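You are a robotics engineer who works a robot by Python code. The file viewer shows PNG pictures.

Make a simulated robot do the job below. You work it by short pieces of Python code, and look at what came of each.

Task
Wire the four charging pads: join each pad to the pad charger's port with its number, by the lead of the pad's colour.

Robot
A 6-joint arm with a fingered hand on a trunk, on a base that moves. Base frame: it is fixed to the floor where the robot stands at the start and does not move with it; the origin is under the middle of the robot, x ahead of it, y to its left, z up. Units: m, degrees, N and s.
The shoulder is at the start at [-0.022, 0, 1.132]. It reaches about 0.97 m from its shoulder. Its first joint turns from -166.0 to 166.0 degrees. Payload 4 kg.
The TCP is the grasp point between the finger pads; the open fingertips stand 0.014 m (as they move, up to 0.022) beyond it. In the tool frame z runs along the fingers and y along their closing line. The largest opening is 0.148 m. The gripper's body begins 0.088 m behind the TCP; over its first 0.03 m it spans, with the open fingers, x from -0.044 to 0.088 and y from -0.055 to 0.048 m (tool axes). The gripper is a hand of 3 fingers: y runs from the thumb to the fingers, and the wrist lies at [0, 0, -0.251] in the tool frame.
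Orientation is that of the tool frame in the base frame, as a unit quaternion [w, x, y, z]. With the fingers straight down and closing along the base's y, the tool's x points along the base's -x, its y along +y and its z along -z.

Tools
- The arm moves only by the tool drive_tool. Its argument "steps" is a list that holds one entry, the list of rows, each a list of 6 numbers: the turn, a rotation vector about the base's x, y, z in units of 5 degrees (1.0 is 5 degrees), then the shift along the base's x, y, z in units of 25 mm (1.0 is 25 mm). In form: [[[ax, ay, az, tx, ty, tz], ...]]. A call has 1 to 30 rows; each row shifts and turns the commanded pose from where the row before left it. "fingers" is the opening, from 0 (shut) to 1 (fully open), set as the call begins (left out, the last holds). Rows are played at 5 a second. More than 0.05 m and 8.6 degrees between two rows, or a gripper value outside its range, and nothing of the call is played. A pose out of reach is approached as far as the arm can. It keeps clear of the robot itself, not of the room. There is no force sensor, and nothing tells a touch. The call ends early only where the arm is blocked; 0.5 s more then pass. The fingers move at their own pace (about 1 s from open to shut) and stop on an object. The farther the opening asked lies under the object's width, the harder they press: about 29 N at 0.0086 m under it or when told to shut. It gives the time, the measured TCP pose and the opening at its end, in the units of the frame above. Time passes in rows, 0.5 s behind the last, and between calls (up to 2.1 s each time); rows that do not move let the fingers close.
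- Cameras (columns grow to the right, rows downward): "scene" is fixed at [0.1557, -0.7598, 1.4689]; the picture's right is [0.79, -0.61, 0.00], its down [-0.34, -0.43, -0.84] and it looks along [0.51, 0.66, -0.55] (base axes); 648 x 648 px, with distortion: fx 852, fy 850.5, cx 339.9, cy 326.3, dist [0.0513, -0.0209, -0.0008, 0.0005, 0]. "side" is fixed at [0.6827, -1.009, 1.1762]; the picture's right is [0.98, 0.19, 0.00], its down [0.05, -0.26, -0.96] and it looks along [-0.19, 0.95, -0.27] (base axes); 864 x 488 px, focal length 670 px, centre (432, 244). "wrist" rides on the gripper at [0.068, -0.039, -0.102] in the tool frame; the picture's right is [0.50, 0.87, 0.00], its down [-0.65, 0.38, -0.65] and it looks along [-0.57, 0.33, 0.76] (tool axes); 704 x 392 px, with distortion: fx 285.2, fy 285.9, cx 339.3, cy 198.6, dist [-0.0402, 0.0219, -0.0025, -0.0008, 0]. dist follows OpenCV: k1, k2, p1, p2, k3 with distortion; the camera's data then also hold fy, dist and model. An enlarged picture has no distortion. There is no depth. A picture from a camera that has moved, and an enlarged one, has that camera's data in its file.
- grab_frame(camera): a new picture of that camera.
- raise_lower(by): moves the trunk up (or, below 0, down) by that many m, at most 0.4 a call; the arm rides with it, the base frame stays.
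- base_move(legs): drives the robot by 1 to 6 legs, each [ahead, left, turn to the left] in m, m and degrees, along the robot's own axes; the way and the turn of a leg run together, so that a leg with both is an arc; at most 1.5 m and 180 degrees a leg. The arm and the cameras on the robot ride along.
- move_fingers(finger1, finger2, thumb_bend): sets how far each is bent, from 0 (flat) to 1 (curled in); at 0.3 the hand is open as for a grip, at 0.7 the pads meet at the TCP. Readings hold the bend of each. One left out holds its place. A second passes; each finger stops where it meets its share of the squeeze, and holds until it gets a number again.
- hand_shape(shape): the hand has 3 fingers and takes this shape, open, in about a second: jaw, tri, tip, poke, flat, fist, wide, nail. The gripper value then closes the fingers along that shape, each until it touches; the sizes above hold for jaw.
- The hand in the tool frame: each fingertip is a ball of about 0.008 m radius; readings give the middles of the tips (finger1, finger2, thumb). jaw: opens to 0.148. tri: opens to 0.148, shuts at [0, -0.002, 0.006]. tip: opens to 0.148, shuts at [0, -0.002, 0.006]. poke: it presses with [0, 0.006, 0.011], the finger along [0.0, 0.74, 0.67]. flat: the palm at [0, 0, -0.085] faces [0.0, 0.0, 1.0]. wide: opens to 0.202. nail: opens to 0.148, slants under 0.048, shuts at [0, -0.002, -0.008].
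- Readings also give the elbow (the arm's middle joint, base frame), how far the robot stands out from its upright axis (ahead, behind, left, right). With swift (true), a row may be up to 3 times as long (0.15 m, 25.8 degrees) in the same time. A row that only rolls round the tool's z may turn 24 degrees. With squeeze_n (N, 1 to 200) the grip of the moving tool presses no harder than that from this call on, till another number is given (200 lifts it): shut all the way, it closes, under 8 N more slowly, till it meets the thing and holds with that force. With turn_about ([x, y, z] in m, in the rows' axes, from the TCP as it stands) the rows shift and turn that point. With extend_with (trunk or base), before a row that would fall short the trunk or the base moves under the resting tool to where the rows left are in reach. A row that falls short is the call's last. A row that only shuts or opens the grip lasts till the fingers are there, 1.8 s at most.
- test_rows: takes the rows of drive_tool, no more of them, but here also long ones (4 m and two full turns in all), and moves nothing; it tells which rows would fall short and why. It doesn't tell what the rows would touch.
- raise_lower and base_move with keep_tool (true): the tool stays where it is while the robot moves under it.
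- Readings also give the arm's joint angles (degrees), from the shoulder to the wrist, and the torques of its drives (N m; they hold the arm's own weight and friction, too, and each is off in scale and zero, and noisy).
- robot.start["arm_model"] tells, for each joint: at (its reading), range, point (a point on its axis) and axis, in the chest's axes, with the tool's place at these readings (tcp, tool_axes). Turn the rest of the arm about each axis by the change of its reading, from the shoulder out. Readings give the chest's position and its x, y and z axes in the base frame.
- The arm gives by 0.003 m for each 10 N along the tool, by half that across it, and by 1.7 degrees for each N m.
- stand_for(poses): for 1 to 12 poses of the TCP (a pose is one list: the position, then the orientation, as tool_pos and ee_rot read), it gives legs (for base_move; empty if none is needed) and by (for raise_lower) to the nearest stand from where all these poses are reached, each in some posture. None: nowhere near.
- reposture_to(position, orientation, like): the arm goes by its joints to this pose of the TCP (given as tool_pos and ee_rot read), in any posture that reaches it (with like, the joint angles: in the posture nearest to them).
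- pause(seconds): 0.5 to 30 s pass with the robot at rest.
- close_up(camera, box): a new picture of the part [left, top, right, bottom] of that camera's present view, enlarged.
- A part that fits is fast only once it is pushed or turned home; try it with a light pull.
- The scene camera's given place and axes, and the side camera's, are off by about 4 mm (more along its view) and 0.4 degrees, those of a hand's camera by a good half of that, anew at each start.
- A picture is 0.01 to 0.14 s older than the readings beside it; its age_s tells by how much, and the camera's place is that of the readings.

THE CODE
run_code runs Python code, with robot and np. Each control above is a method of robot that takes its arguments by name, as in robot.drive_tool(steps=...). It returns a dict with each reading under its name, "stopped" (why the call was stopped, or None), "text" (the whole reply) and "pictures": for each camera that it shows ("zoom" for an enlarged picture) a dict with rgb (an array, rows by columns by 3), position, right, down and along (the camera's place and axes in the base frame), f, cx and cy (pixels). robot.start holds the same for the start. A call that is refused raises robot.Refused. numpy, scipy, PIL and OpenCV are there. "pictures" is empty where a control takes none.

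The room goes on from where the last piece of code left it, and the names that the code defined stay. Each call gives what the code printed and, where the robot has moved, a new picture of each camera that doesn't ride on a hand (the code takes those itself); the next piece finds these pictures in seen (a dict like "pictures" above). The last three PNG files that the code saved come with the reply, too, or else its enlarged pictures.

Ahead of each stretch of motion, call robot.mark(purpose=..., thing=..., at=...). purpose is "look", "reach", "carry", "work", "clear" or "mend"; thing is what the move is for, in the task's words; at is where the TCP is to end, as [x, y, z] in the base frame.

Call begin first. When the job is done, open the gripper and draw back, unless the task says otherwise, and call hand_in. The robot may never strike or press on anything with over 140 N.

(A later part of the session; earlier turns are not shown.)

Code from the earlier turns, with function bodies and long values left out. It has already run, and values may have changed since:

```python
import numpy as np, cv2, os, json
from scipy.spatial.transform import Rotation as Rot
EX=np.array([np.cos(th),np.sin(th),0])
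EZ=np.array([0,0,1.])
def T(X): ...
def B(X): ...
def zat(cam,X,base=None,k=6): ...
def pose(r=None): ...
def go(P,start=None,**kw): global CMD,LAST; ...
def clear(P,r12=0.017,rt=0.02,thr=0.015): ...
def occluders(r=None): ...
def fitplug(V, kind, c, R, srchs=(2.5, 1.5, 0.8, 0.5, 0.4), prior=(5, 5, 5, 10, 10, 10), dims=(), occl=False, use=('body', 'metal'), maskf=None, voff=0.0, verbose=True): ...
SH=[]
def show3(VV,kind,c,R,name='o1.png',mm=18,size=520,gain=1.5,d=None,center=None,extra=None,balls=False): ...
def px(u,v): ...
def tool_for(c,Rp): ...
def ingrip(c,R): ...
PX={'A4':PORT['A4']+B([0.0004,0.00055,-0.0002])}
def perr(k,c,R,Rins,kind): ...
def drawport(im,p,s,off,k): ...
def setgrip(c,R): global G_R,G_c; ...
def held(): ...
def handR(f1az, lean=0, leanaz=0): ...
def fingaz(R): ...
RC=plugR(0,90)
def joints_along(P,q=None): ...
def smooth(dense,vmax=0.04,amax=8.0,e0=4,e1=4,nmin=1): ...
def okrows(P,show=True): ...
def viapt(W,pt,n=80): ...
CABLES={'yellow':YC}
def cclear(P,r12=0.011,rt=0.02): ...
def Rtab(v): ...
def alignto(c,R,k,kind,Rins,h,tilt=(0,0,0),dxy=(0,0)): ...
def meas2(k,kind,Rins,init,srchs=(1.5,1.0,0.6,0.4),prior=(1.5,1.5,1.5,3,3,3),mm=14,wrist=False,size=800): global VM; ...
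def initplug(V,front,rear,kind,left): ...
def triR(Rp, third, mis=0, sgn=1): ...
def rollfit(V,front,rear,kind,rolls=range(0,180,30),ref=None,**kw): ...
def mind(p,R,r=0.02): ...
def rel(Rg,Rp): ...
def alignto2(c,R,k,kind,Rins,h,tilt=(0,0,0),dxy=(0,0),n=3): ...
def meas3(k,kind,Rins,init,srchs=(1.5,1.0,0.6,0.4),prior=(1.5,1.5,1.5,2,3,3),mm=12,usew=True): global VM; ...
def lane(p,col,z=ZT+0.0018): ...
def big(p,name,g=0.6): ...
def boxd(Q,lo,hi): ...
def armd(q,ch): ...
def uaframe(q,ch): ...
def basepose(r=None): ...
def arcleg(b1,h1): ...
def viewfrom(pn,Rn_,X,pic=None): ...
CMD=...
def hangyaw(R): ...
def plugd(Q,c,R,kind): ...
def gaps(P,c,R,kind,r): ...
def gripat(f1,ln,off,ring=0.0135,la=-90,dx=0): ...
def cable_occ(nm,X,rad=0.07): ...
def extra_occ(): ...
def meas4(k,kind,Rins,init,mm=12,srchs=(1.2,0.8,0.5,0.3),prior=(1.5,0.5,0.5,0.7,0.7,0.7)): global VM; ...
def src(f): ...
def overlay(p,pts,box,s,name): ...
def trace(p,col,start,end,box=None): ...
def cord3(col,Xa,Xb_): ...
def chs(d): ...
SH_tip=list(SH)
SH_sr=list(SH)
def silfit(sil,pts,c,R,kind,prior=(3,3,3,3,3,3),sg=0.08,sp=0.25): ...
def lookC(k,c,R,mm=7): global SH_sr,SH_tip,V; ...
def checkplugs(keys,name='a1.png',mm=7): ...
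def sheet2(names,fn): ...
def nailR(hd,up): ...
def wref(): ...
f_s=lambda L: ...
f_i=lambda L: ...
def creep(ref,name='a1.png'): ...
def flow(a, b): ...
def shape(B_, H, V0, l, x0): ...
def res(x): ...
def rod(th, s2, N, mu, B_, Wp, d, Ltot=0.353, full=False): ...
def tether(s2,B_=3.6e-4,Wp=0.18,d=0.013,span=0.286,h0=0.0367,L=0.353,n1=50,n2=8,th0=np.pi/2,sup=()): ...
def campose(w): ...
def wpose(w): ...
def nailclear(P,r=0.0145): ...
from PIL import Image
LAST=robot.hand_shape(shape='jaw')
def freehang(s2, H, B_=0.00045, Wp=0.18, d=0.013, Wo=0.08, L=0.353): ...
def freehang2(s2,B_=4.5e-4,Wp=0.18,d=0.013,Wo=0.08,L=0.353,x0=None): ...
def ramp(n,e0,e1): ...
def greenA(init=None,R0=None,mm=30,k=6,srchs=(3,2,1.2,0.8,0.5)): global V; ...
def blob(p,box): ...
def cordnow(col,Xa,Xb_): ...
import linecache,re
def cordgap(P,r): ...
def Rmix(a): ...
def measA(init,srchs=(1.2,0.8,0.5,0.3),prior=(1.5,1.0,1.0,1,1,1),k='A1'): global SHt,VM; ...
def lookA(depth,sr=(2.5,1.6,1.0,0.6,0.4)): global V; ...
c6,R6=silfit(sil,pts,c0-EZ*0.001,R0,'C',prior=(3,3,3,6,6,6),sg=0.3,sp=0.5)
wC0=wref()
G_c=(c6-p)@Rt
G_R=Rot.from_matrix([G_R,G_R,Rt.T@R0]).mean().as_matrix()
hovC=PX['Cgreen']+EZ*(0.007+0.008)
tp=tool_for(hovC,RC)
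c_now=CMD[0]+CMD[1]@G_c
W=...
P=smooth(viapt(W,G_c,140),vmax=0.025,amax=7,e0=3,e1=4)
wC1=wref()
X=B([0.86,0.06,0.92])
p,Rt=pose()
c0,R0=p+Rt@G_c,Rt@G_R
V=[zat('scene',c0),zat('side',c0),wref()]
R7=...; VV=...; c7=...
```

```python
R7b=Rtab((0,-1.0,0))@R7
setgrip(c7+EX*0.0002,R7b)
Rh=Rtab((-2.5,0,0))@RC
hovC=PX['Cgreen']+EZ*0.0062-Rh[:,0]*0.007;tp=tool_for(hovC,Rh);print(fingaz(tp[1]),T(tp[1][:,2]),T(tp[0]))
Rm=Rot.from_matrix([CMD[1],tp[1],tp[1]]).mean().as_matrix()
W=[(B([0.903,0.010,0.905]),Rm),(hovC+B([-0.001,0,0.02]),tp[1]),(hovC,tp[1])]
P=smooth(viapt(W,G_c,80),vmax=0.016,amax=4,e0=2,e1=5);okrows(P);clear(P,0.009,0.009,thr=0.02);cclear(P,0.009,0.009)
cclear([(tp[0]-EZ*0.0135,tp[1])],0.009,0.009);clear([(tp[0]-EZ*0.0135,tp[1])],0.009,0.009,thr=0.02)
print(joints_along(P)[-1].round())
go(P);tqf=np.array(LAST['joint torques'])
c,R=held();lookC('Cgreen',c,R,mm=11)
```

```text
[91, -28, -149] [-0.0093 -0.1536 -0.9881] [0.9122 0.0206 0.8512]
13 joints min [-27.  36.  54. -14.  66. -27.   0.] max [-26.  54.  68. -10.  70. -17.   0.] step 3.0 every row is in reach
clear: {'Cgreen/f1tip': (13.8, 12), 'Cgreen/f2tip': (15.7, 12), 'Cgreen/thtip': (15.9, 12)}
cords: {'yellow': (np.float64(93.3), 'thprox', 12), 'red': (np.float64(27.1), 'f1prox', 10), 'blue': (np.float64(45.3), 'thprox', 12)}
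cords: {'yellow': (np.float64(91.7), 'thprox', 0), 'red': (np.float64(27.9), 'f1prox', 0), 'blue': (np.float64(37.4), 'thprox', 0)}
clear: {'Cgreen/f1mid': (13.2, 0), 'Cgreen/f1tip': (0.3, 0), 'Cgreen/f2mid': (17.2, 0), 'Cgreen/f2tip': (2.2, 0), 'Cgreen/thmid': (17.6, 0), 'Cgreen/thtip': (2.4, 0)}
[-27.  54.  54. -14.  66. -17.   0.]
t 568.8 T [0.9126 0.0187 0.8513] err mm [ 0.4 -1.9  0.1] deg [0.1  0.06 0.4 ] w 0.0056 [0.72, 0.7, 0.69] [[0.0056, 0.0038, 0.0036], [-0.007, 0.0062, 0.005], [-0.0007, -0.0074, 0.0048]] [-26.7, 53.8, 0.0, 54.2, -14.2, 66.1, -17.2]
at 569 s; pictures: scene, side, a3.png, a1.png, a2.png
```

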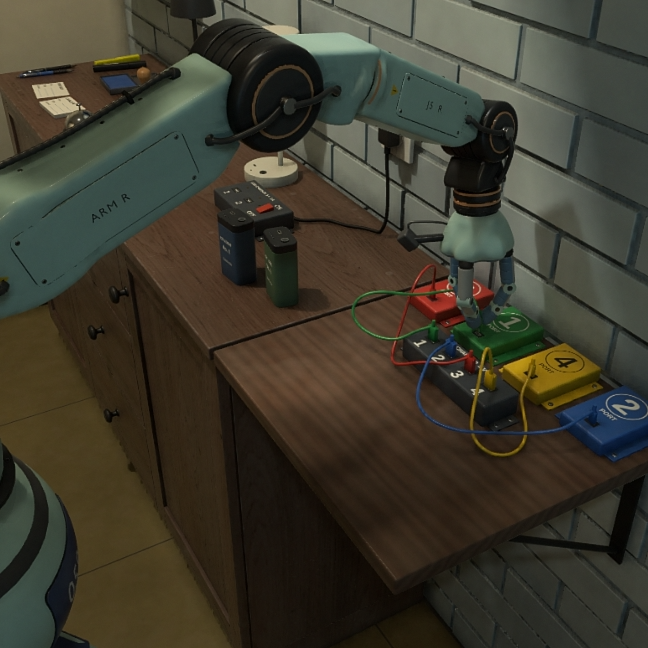

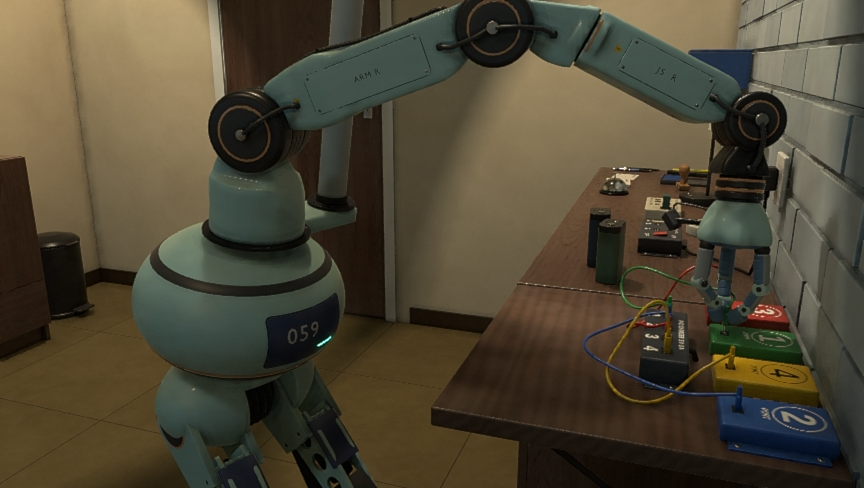

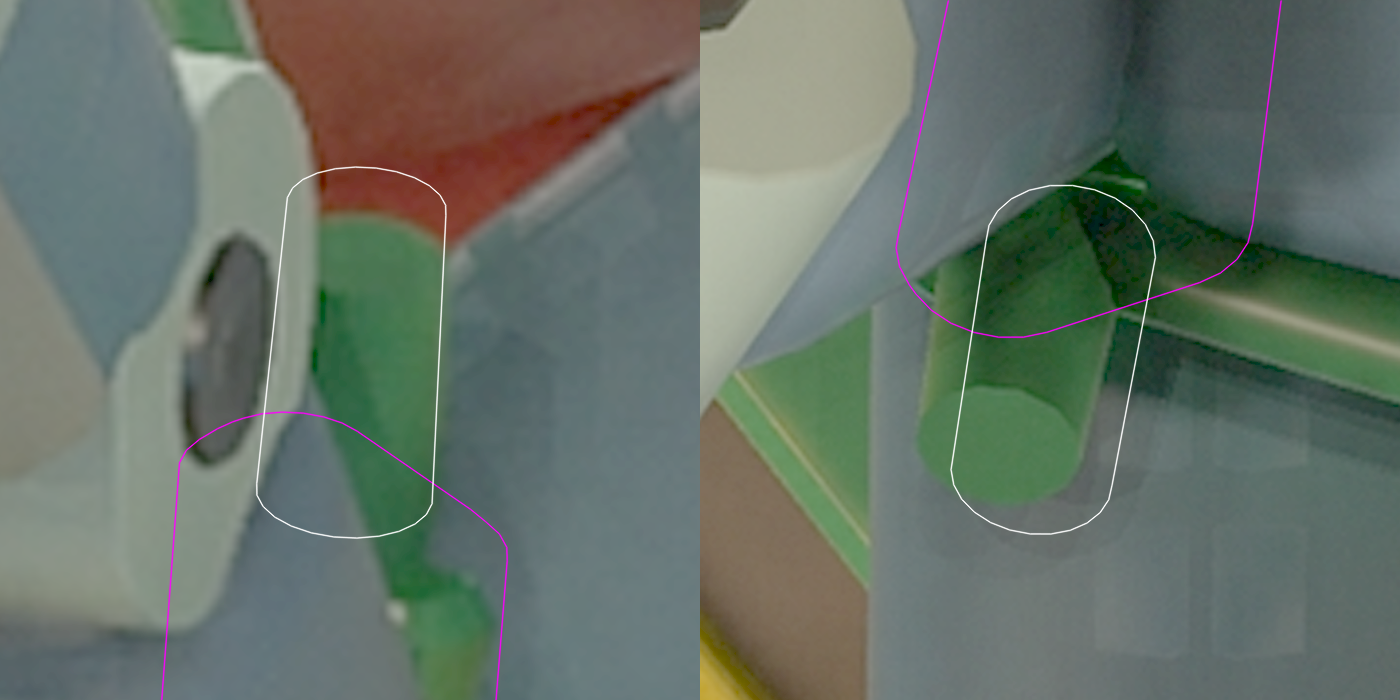

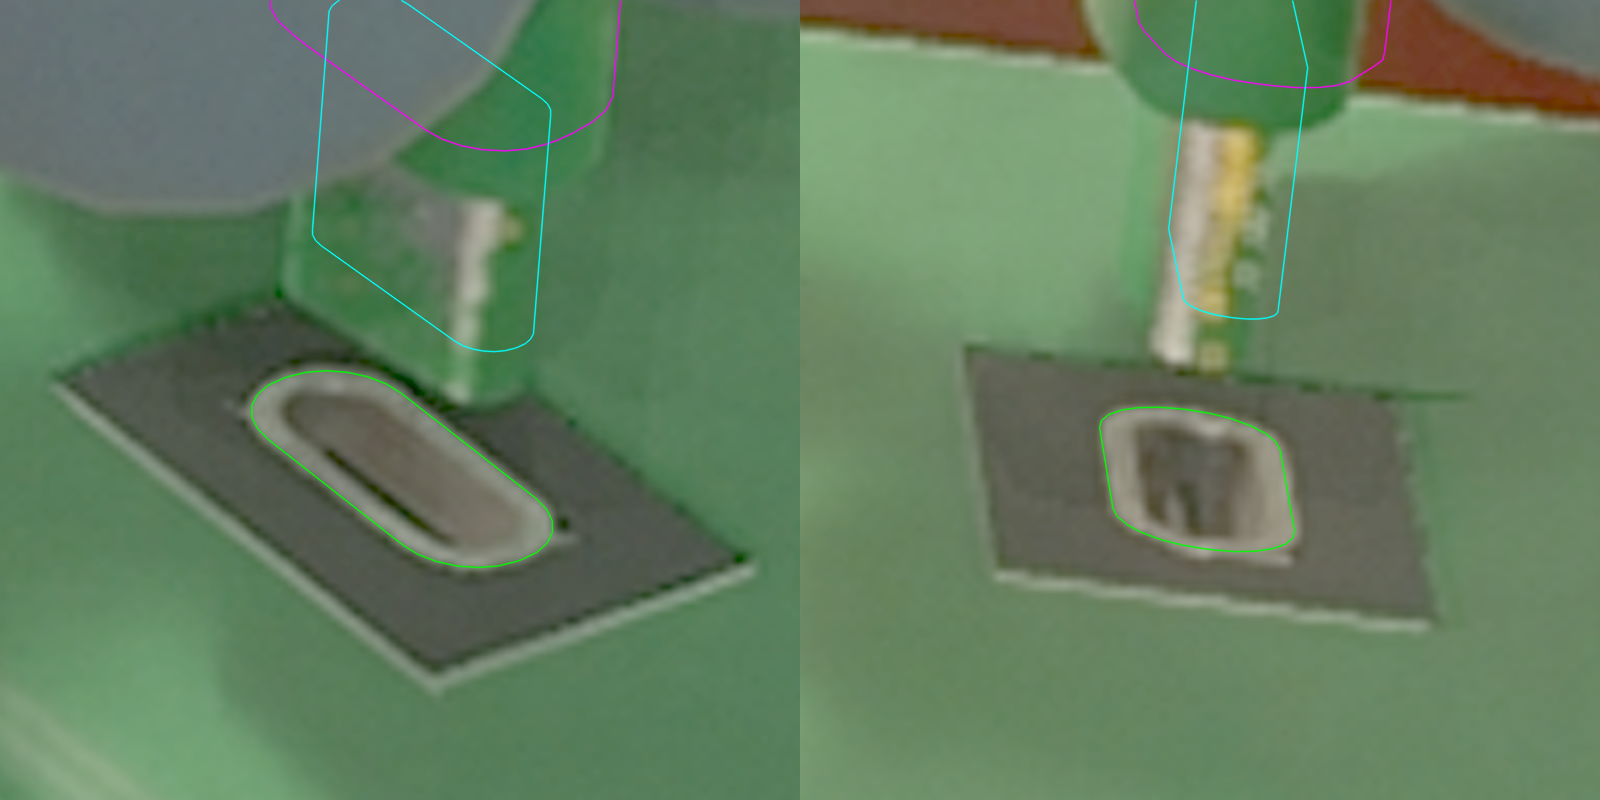

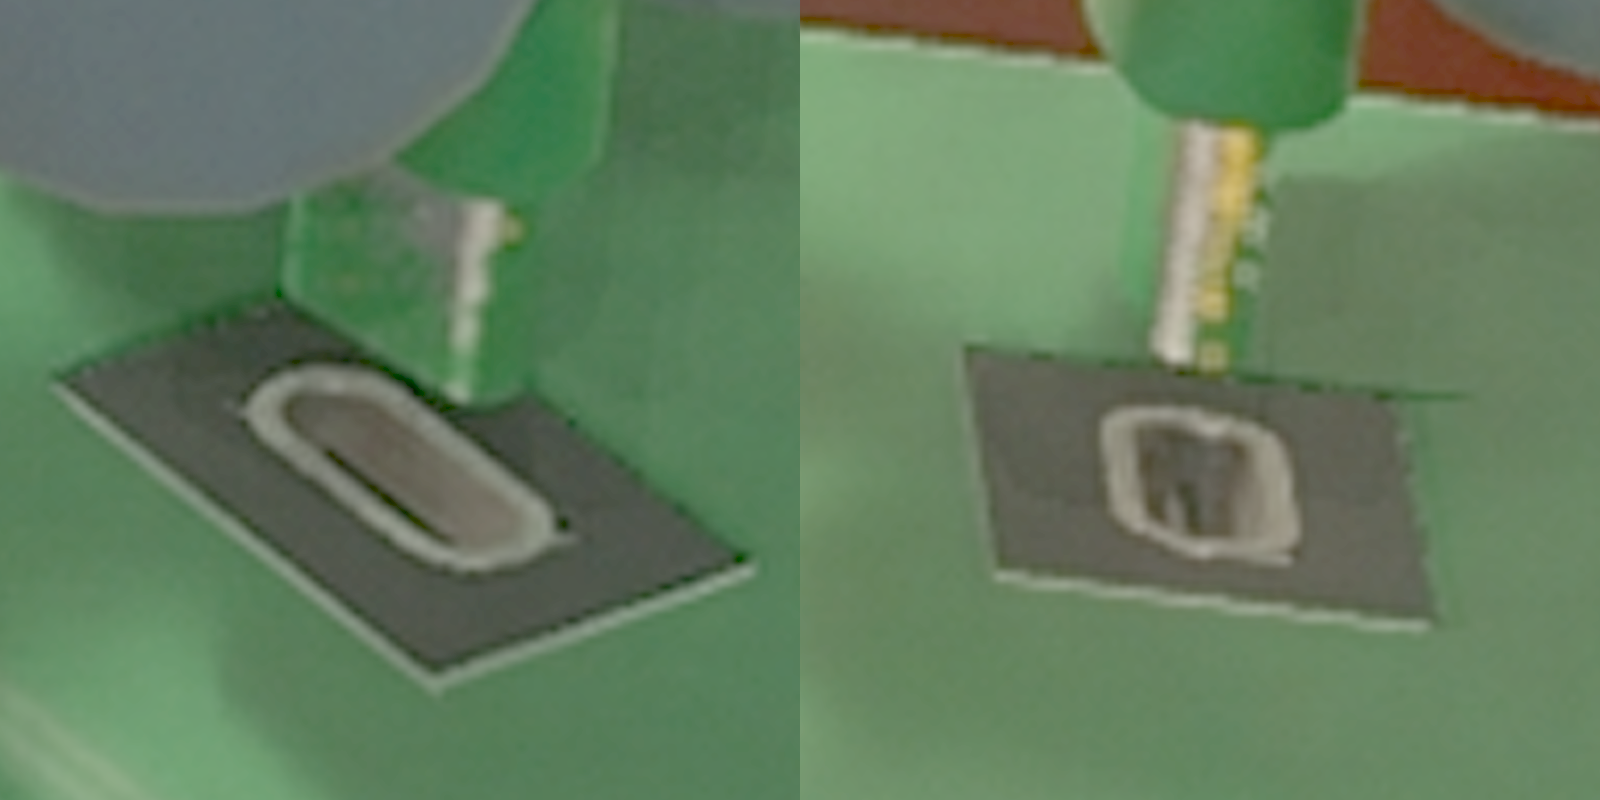

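```python
SH[:]=SH_tip
sil=[('metal',px(*u)) for u in ((288,215),(282,280),(330,322),(400,368),(470,405),(505,398),(533,250),(524,370),(1130,140),(1122,260),(1180,368),(1220,376),(1270,200),(1250,350))]
sil+=[('body',px(*u)) for u in ((613,40),(603,140),(560,188),(500,201),(440,187),(1085,10),(1120,85),(1200,122),(1290,131),(1345,110),(1361,30))]
SH[:]=SH_sr
sil+=[('sr',px(*u)) for u in ((370,213),(449,300))]+[('body',px(*u)) for u in ((492,640),(916,290))]
pts=[((-0.026,0,0),px(1000,444))]
c1,R1=silfit(sil,pts,c+B([-0.0009,0,-0.0014]),R,'C',prior=(3,3,3,2,2,2),sg=0.12,sp=0.2);ingrip(c1,R1);e,a=perr('Cgreen',c1,R1,RC,'C')
show3(V[:2],'C',c1,R1,mm=11,size=800,center=PX['Cgreen']+EZ*0.006,gain=2.3,name='a1.png',extra=lambda im,p,s,off:drawport(im,p,s,off,'Cgreen'))
show3([V[0],V[1],V[2]],'C',c1,R1,mm=12,size=600,center=c1-R1[:,0]*0.019,gain=2.3,name='a3.png')
```

```text
silfit [0.914  0.0139 0.834 ] res [ 1.   0.9 -0.2  0.2  0.4 -0.2  0.1  0.7  1.2 -0.7  2.3  3.   0.9  1.1 -0.1 -0.1  0.2 -0.6 -1.6 -0.2  0.7 -0.5 -0.4 -0.4 -0.7  1.5  1.3 -2.7  1.8
  0.5 -0.2] sd [0.05 0.08 0.04 0.7  0.26 0.3 ]
balls in plug frame (fwd,left,up) mm [[-13.1, 10.6, -0.5], [-12.8, 0.4, 7.4], [-13.2, -0.2, -7.6]] tool z in plug [ 0.993 -0.118 -0.005] tool x [ 0.103  0.883 -0.458]
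tip minus port mm [-0.96 -0.52  5.04] turn off deg [-1.9  0.9  4.5]
at 569 s; pictures: a1.png, a3.png
```

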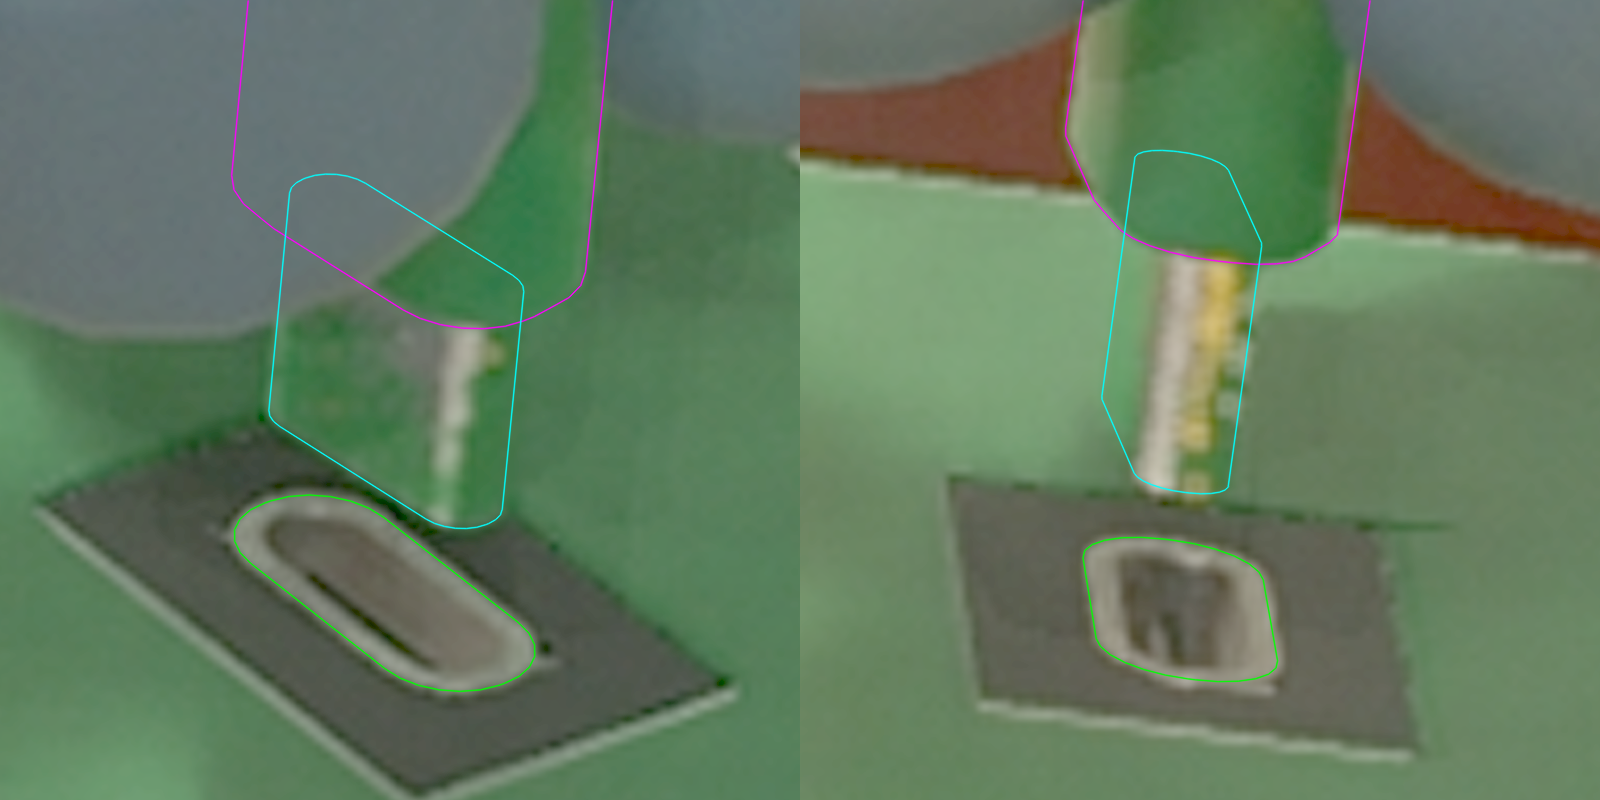

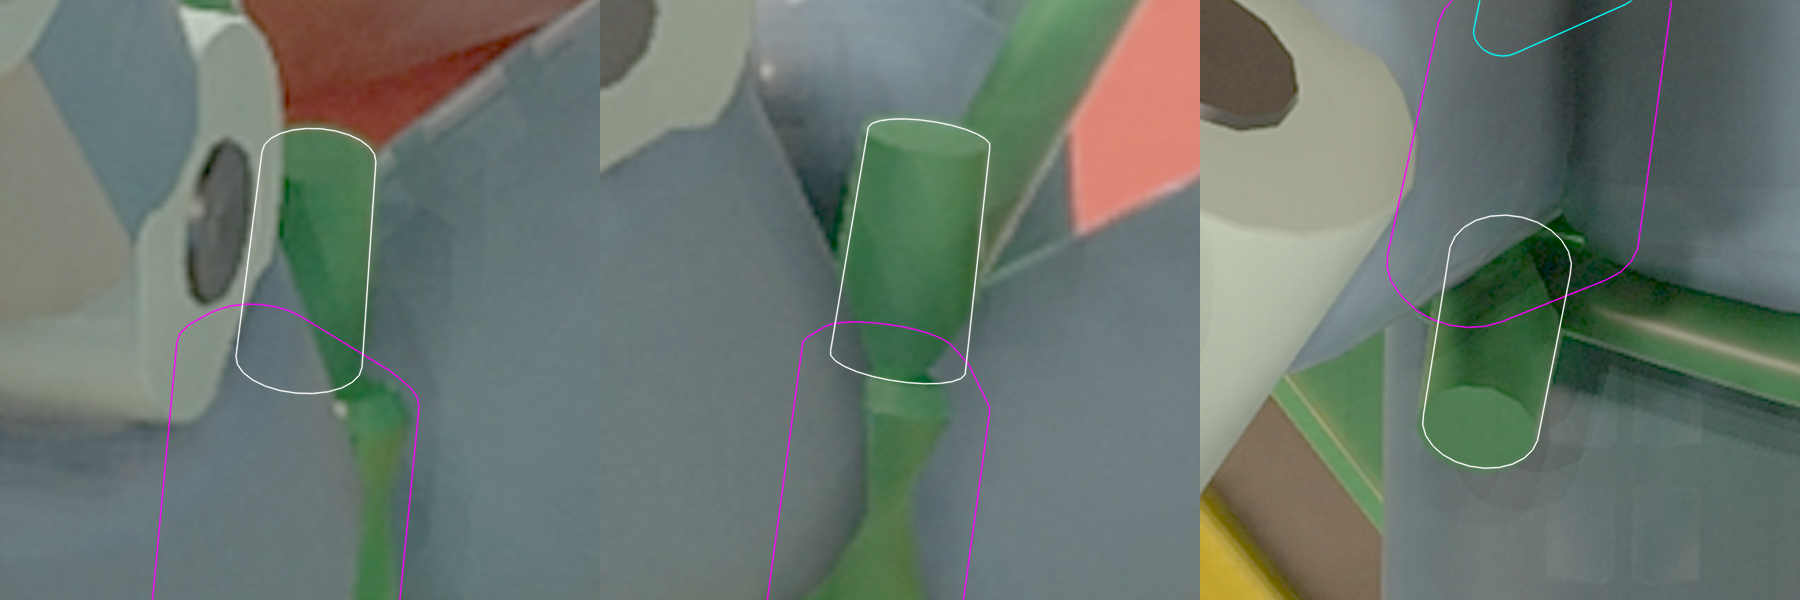

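```python
P,pred=alignto2(c1,R1,'Cgreen','C',RC,0.0013,tilt=(-2.7,0.2,0),n=3);okrows(P)
robot.mark(purpose='work',thing='small plug of the green lead into the green pad',at=list(map(float,P[-1][0]-EZ*0.0083)))
go(P);tqf=(tqf+np.array(LAST['joint torques']))/2
lookC('Cgreen',*pred,mm=8)
```

```text
3 joints min [-27.  54.  53. -15.  66. -15.   0.] max [-27.  55.  54. -15.  66. -12.   0.] step 2.0 every row is in reach
t 569.7 T [0.9122 0.0202 0.8464] err mm [-1.1 -1.4 -1. ] deg [ 0.29 -0.15  0.3 ] w 0.0056 [0.72, 0.7, 0.69] [[0.0056, 0.0038, 0.0036], [-0.007, 0.0062, 0.005], [-0.0007, -0.0074, 0.0048]] [-27.0, 54.3, 0.0, 54.1, -14.9, 65.7, -11.9]
at 570 s; pictures: scene, side, a3.png, a1.png, a2.png
```

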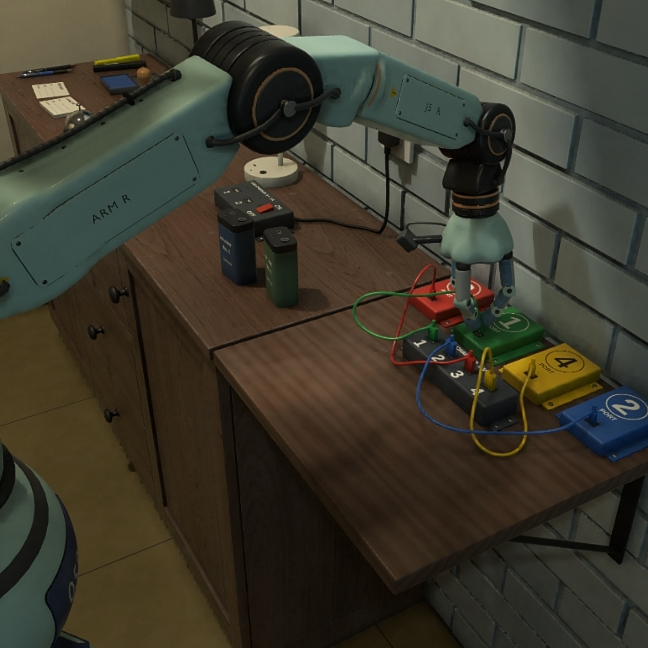

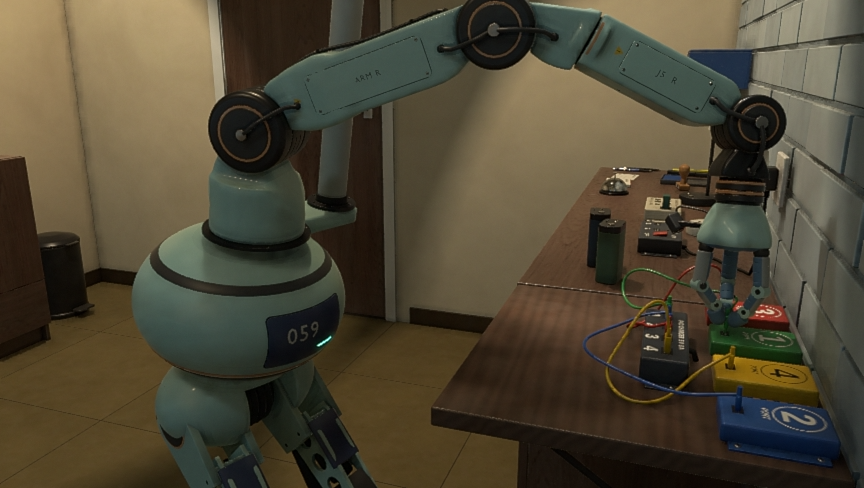

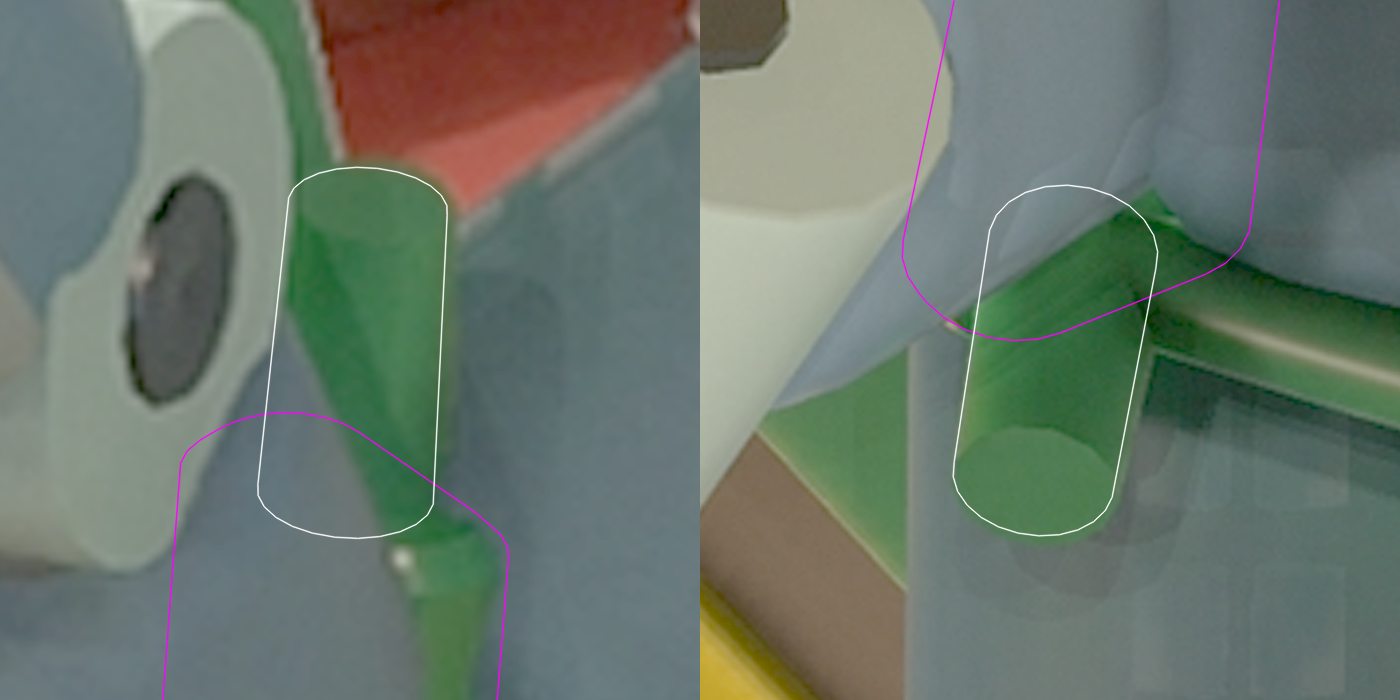

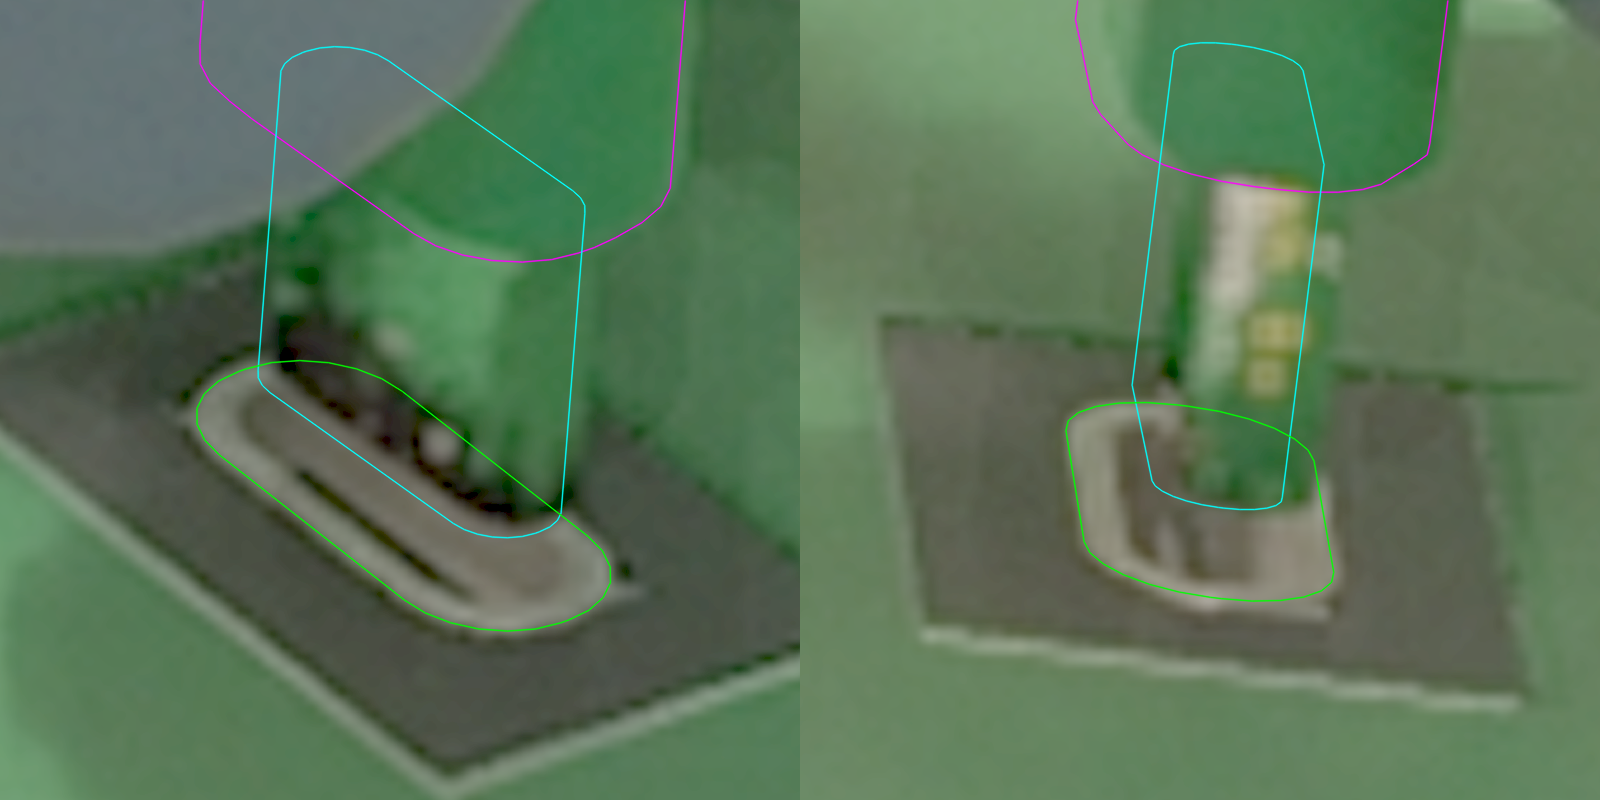

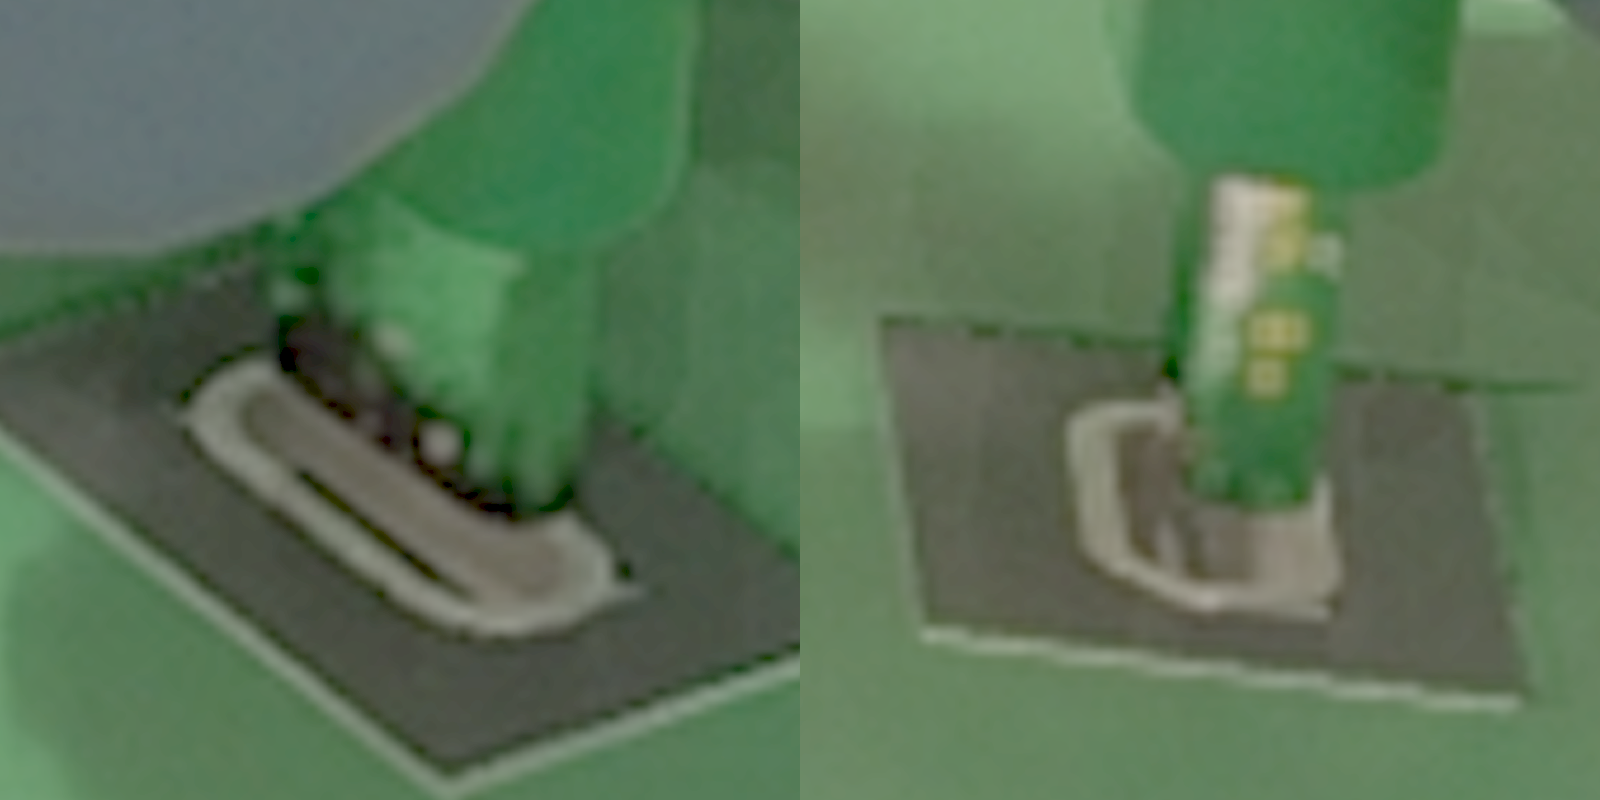

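```python
SH[:]=SH_tip
sil=[('metal',px(*u)) for u in ((274,300),(273,352),(330,405),(400,455),(470,503),(525,520),(570,508),(588,420),(598,290),(1172,280),(1165,370),(1200,500),(1260,510),(1305,503),(1327,400),(1343,250))]
sil+=[('body',px(*u)) for u in ((697,60),(686,160),(640,222),(540,247),(440,226),(1108,40),(1145,140),(1260,176),(1370,192),(1440,155),(1458,60))]
SH[:]=SH_sr
sil+=[('sr',px(*u)) for u in ((375,160),(457,260))]
pts=[((-0.026,0,0),px(1040,486)),((-0.026,0,0),px(377,201))]
c,R=silfit(sil,pts,pred[0]+B([0.0005,0,0]),pred[1],'C',prior=(3,3,3,1,1,1),sg=0.12,sp=0.2);ingrip(c,R);e,a=perr('Cgreen',c,R,RC,'C')
show3(V[:2],'C',c,R,mm=8,size=800,center=PX['Cgreen']+EZ*0.002,gain=2.3,name='a1.png',extra=lambda im,p,s,off:drawport(im,p,s,off,'Cgreen'))
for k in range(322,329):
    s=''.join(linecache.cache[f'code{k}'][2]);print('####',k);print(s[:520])
```

```text
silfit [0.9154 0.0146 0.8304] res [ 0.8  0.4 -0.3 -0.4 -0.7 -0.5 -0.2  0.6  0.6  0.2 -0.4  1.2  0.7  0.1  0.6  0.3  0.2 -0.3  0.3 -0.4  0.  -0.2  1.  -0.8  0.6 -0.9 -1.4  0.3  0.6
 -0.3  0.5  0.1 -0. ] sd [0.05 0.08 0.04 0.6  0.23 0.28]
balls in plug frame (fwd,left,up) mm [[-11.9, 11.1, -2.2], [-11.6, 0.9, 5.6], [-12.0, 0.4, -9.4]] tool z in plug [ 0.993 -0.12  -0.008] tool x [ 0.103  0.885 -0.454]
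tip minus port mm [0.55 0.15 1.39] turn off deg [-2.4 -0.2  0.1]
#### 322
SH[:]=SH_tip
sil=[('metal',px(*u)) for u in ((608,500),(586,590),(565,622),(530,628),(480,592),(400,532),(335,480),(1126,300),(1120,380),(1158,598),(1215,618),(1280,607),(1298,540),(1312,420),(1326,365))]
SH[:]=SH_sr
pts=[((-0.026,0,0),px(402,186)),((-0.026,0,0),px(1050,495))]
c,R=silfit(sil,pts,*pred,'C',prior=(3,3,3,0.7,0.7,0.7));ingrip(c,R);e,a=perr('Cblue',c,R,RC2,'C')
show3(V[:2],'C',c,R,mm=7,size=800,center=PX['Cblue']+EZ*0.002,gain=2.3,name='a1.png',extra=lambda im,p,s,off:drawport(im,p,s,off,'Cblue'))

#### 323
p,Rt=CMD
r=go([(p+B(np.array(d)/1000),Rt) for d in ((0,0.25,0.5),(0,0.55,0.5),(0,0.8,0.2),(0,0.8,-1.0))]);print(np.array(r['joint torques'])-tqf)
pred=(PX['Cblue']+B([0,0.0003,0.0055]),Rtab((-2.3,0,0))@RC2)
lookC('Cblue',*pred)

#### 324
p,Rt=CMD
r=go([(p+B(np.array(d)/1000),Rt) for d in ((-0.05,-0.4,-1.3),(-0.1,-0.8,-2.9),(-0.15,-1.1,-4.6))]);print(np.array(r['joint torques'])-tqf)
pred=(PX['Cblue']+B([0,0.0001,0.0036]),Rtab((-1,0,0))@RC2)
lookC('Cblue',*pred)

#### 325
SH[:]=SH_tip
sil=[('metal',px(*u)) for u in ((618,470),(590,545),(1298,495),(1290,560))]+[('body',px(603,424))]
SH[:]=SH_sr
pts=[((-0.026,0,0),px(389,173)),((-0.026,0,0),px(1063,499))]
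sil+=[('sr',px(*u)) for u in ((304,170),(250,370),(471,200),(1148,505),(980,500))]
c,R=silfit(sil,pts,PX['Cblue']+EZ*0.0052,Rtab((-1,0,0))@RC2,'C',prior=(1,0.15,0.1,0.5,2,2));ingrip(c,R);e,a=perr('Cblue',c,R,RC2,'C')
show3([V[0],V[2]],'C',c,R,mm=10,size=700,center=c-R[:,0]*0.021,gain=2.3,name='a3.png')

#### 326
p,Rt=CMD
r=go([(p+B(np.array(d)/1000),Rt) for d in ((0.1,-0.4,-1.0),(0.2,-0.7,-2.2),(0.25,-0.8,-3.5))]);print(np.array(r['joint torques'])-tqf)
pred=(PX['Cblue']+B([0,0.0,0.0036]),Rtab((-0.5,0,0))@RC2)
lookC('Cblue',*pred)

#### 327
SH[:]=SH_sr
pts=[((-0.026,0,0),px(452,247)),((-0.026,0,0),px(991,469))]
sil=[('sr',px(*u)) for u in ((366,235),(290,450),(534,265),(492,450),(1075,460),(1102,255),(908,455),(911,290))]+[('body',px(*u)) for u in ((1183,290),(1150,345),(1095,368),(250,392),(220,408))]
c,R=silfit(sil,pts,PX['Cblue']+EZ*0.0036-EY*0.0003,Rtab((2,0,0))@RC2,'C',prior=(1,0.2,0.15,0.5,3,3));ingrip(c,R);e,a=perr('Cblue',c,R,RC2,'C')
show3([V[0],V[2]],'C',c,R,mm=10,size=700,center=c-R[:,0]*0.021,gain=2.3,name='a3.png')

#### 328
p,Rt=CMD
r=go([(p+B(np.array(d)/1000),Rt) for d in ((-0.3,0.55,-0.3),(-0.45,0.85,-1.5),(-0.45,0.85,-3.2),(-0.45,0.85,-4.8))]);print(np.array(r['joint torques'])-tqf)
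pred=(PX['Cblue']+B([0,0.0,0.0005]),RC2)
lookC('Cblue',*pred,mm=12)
at 570 s; pictures: a1.png
```

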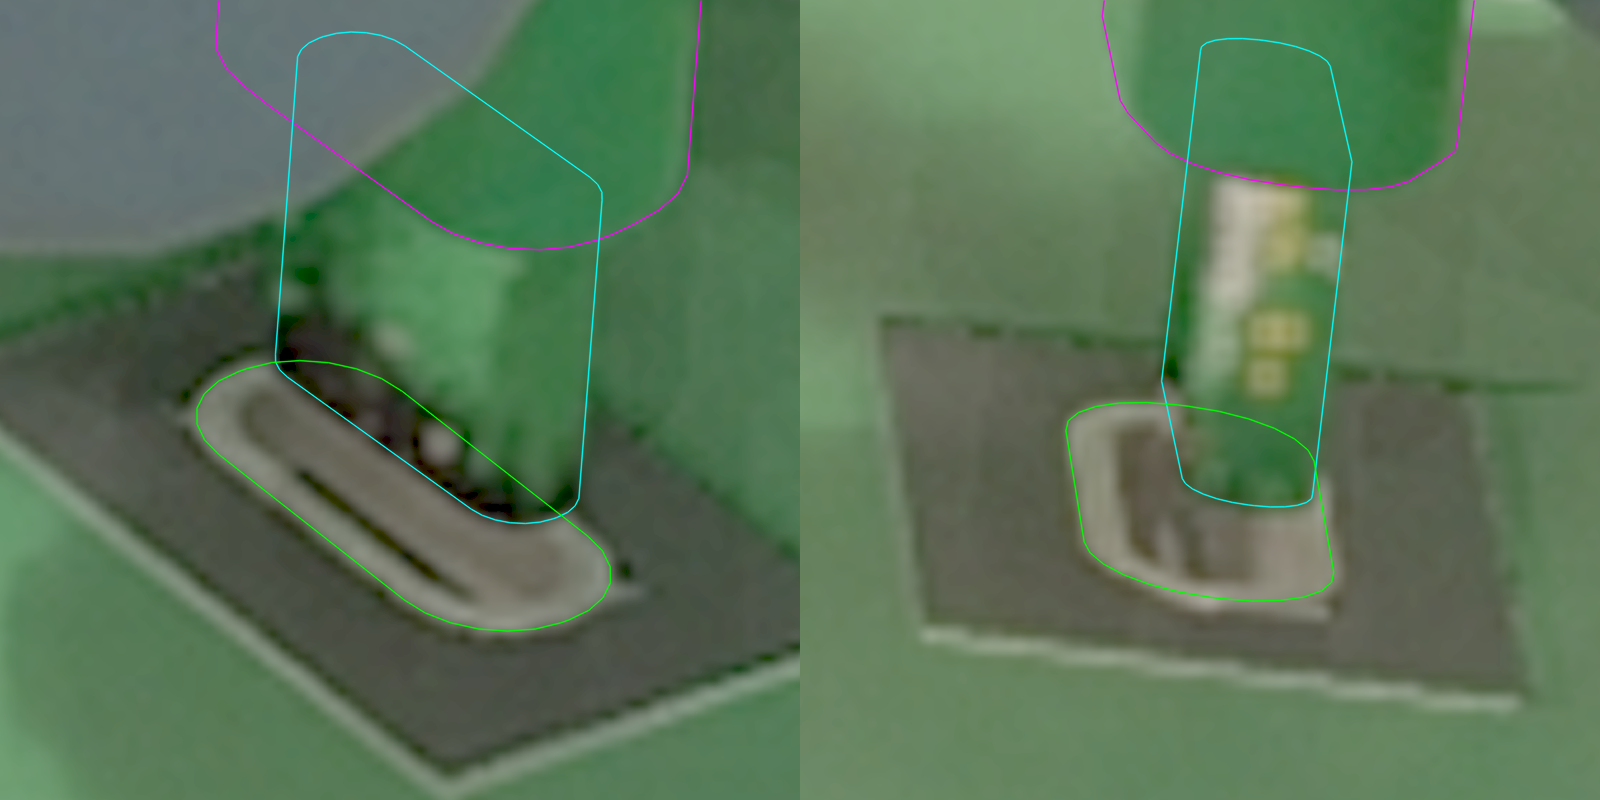

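```python
p,Rt=CMD
r=go([(p+B(np.array(d)/1000),Rt) for d in ((-0.48,-0.35,-0.3),(-0.48,-0.35,-1.2),(-0.48,-0.2,-1.9),(-0.48,0.05,-2.6))]);print(np.array(r['joint torques'])-tqf)
pred=(c+B([-0.0005,-0.0001,-0.002]),R)
lookC('Cgreen',*pred,mm=8)
```

```text
t 570.9 T [0.9118 0.0185 0.8456] err mm [-1.1 -3.1  0.8] deg [ 0.13 -0.19  0.39] w 0.0056 [0.72, 0.7, 0.69] [[0.0056, 0.0038, 0.0036], [-0.0063, 0.0065, 0.0046], [-0.0007, -0.0074, 0.0048]] [-27.0, 54.2, 0.0, 54.5, -15.0, 65.2, -11.9]
[0.12  2.23  0.03  0.39  0.32  0.255 0.005]
at 571 s; pictures: scene, side, a3.png, a1.png, a2.png
```

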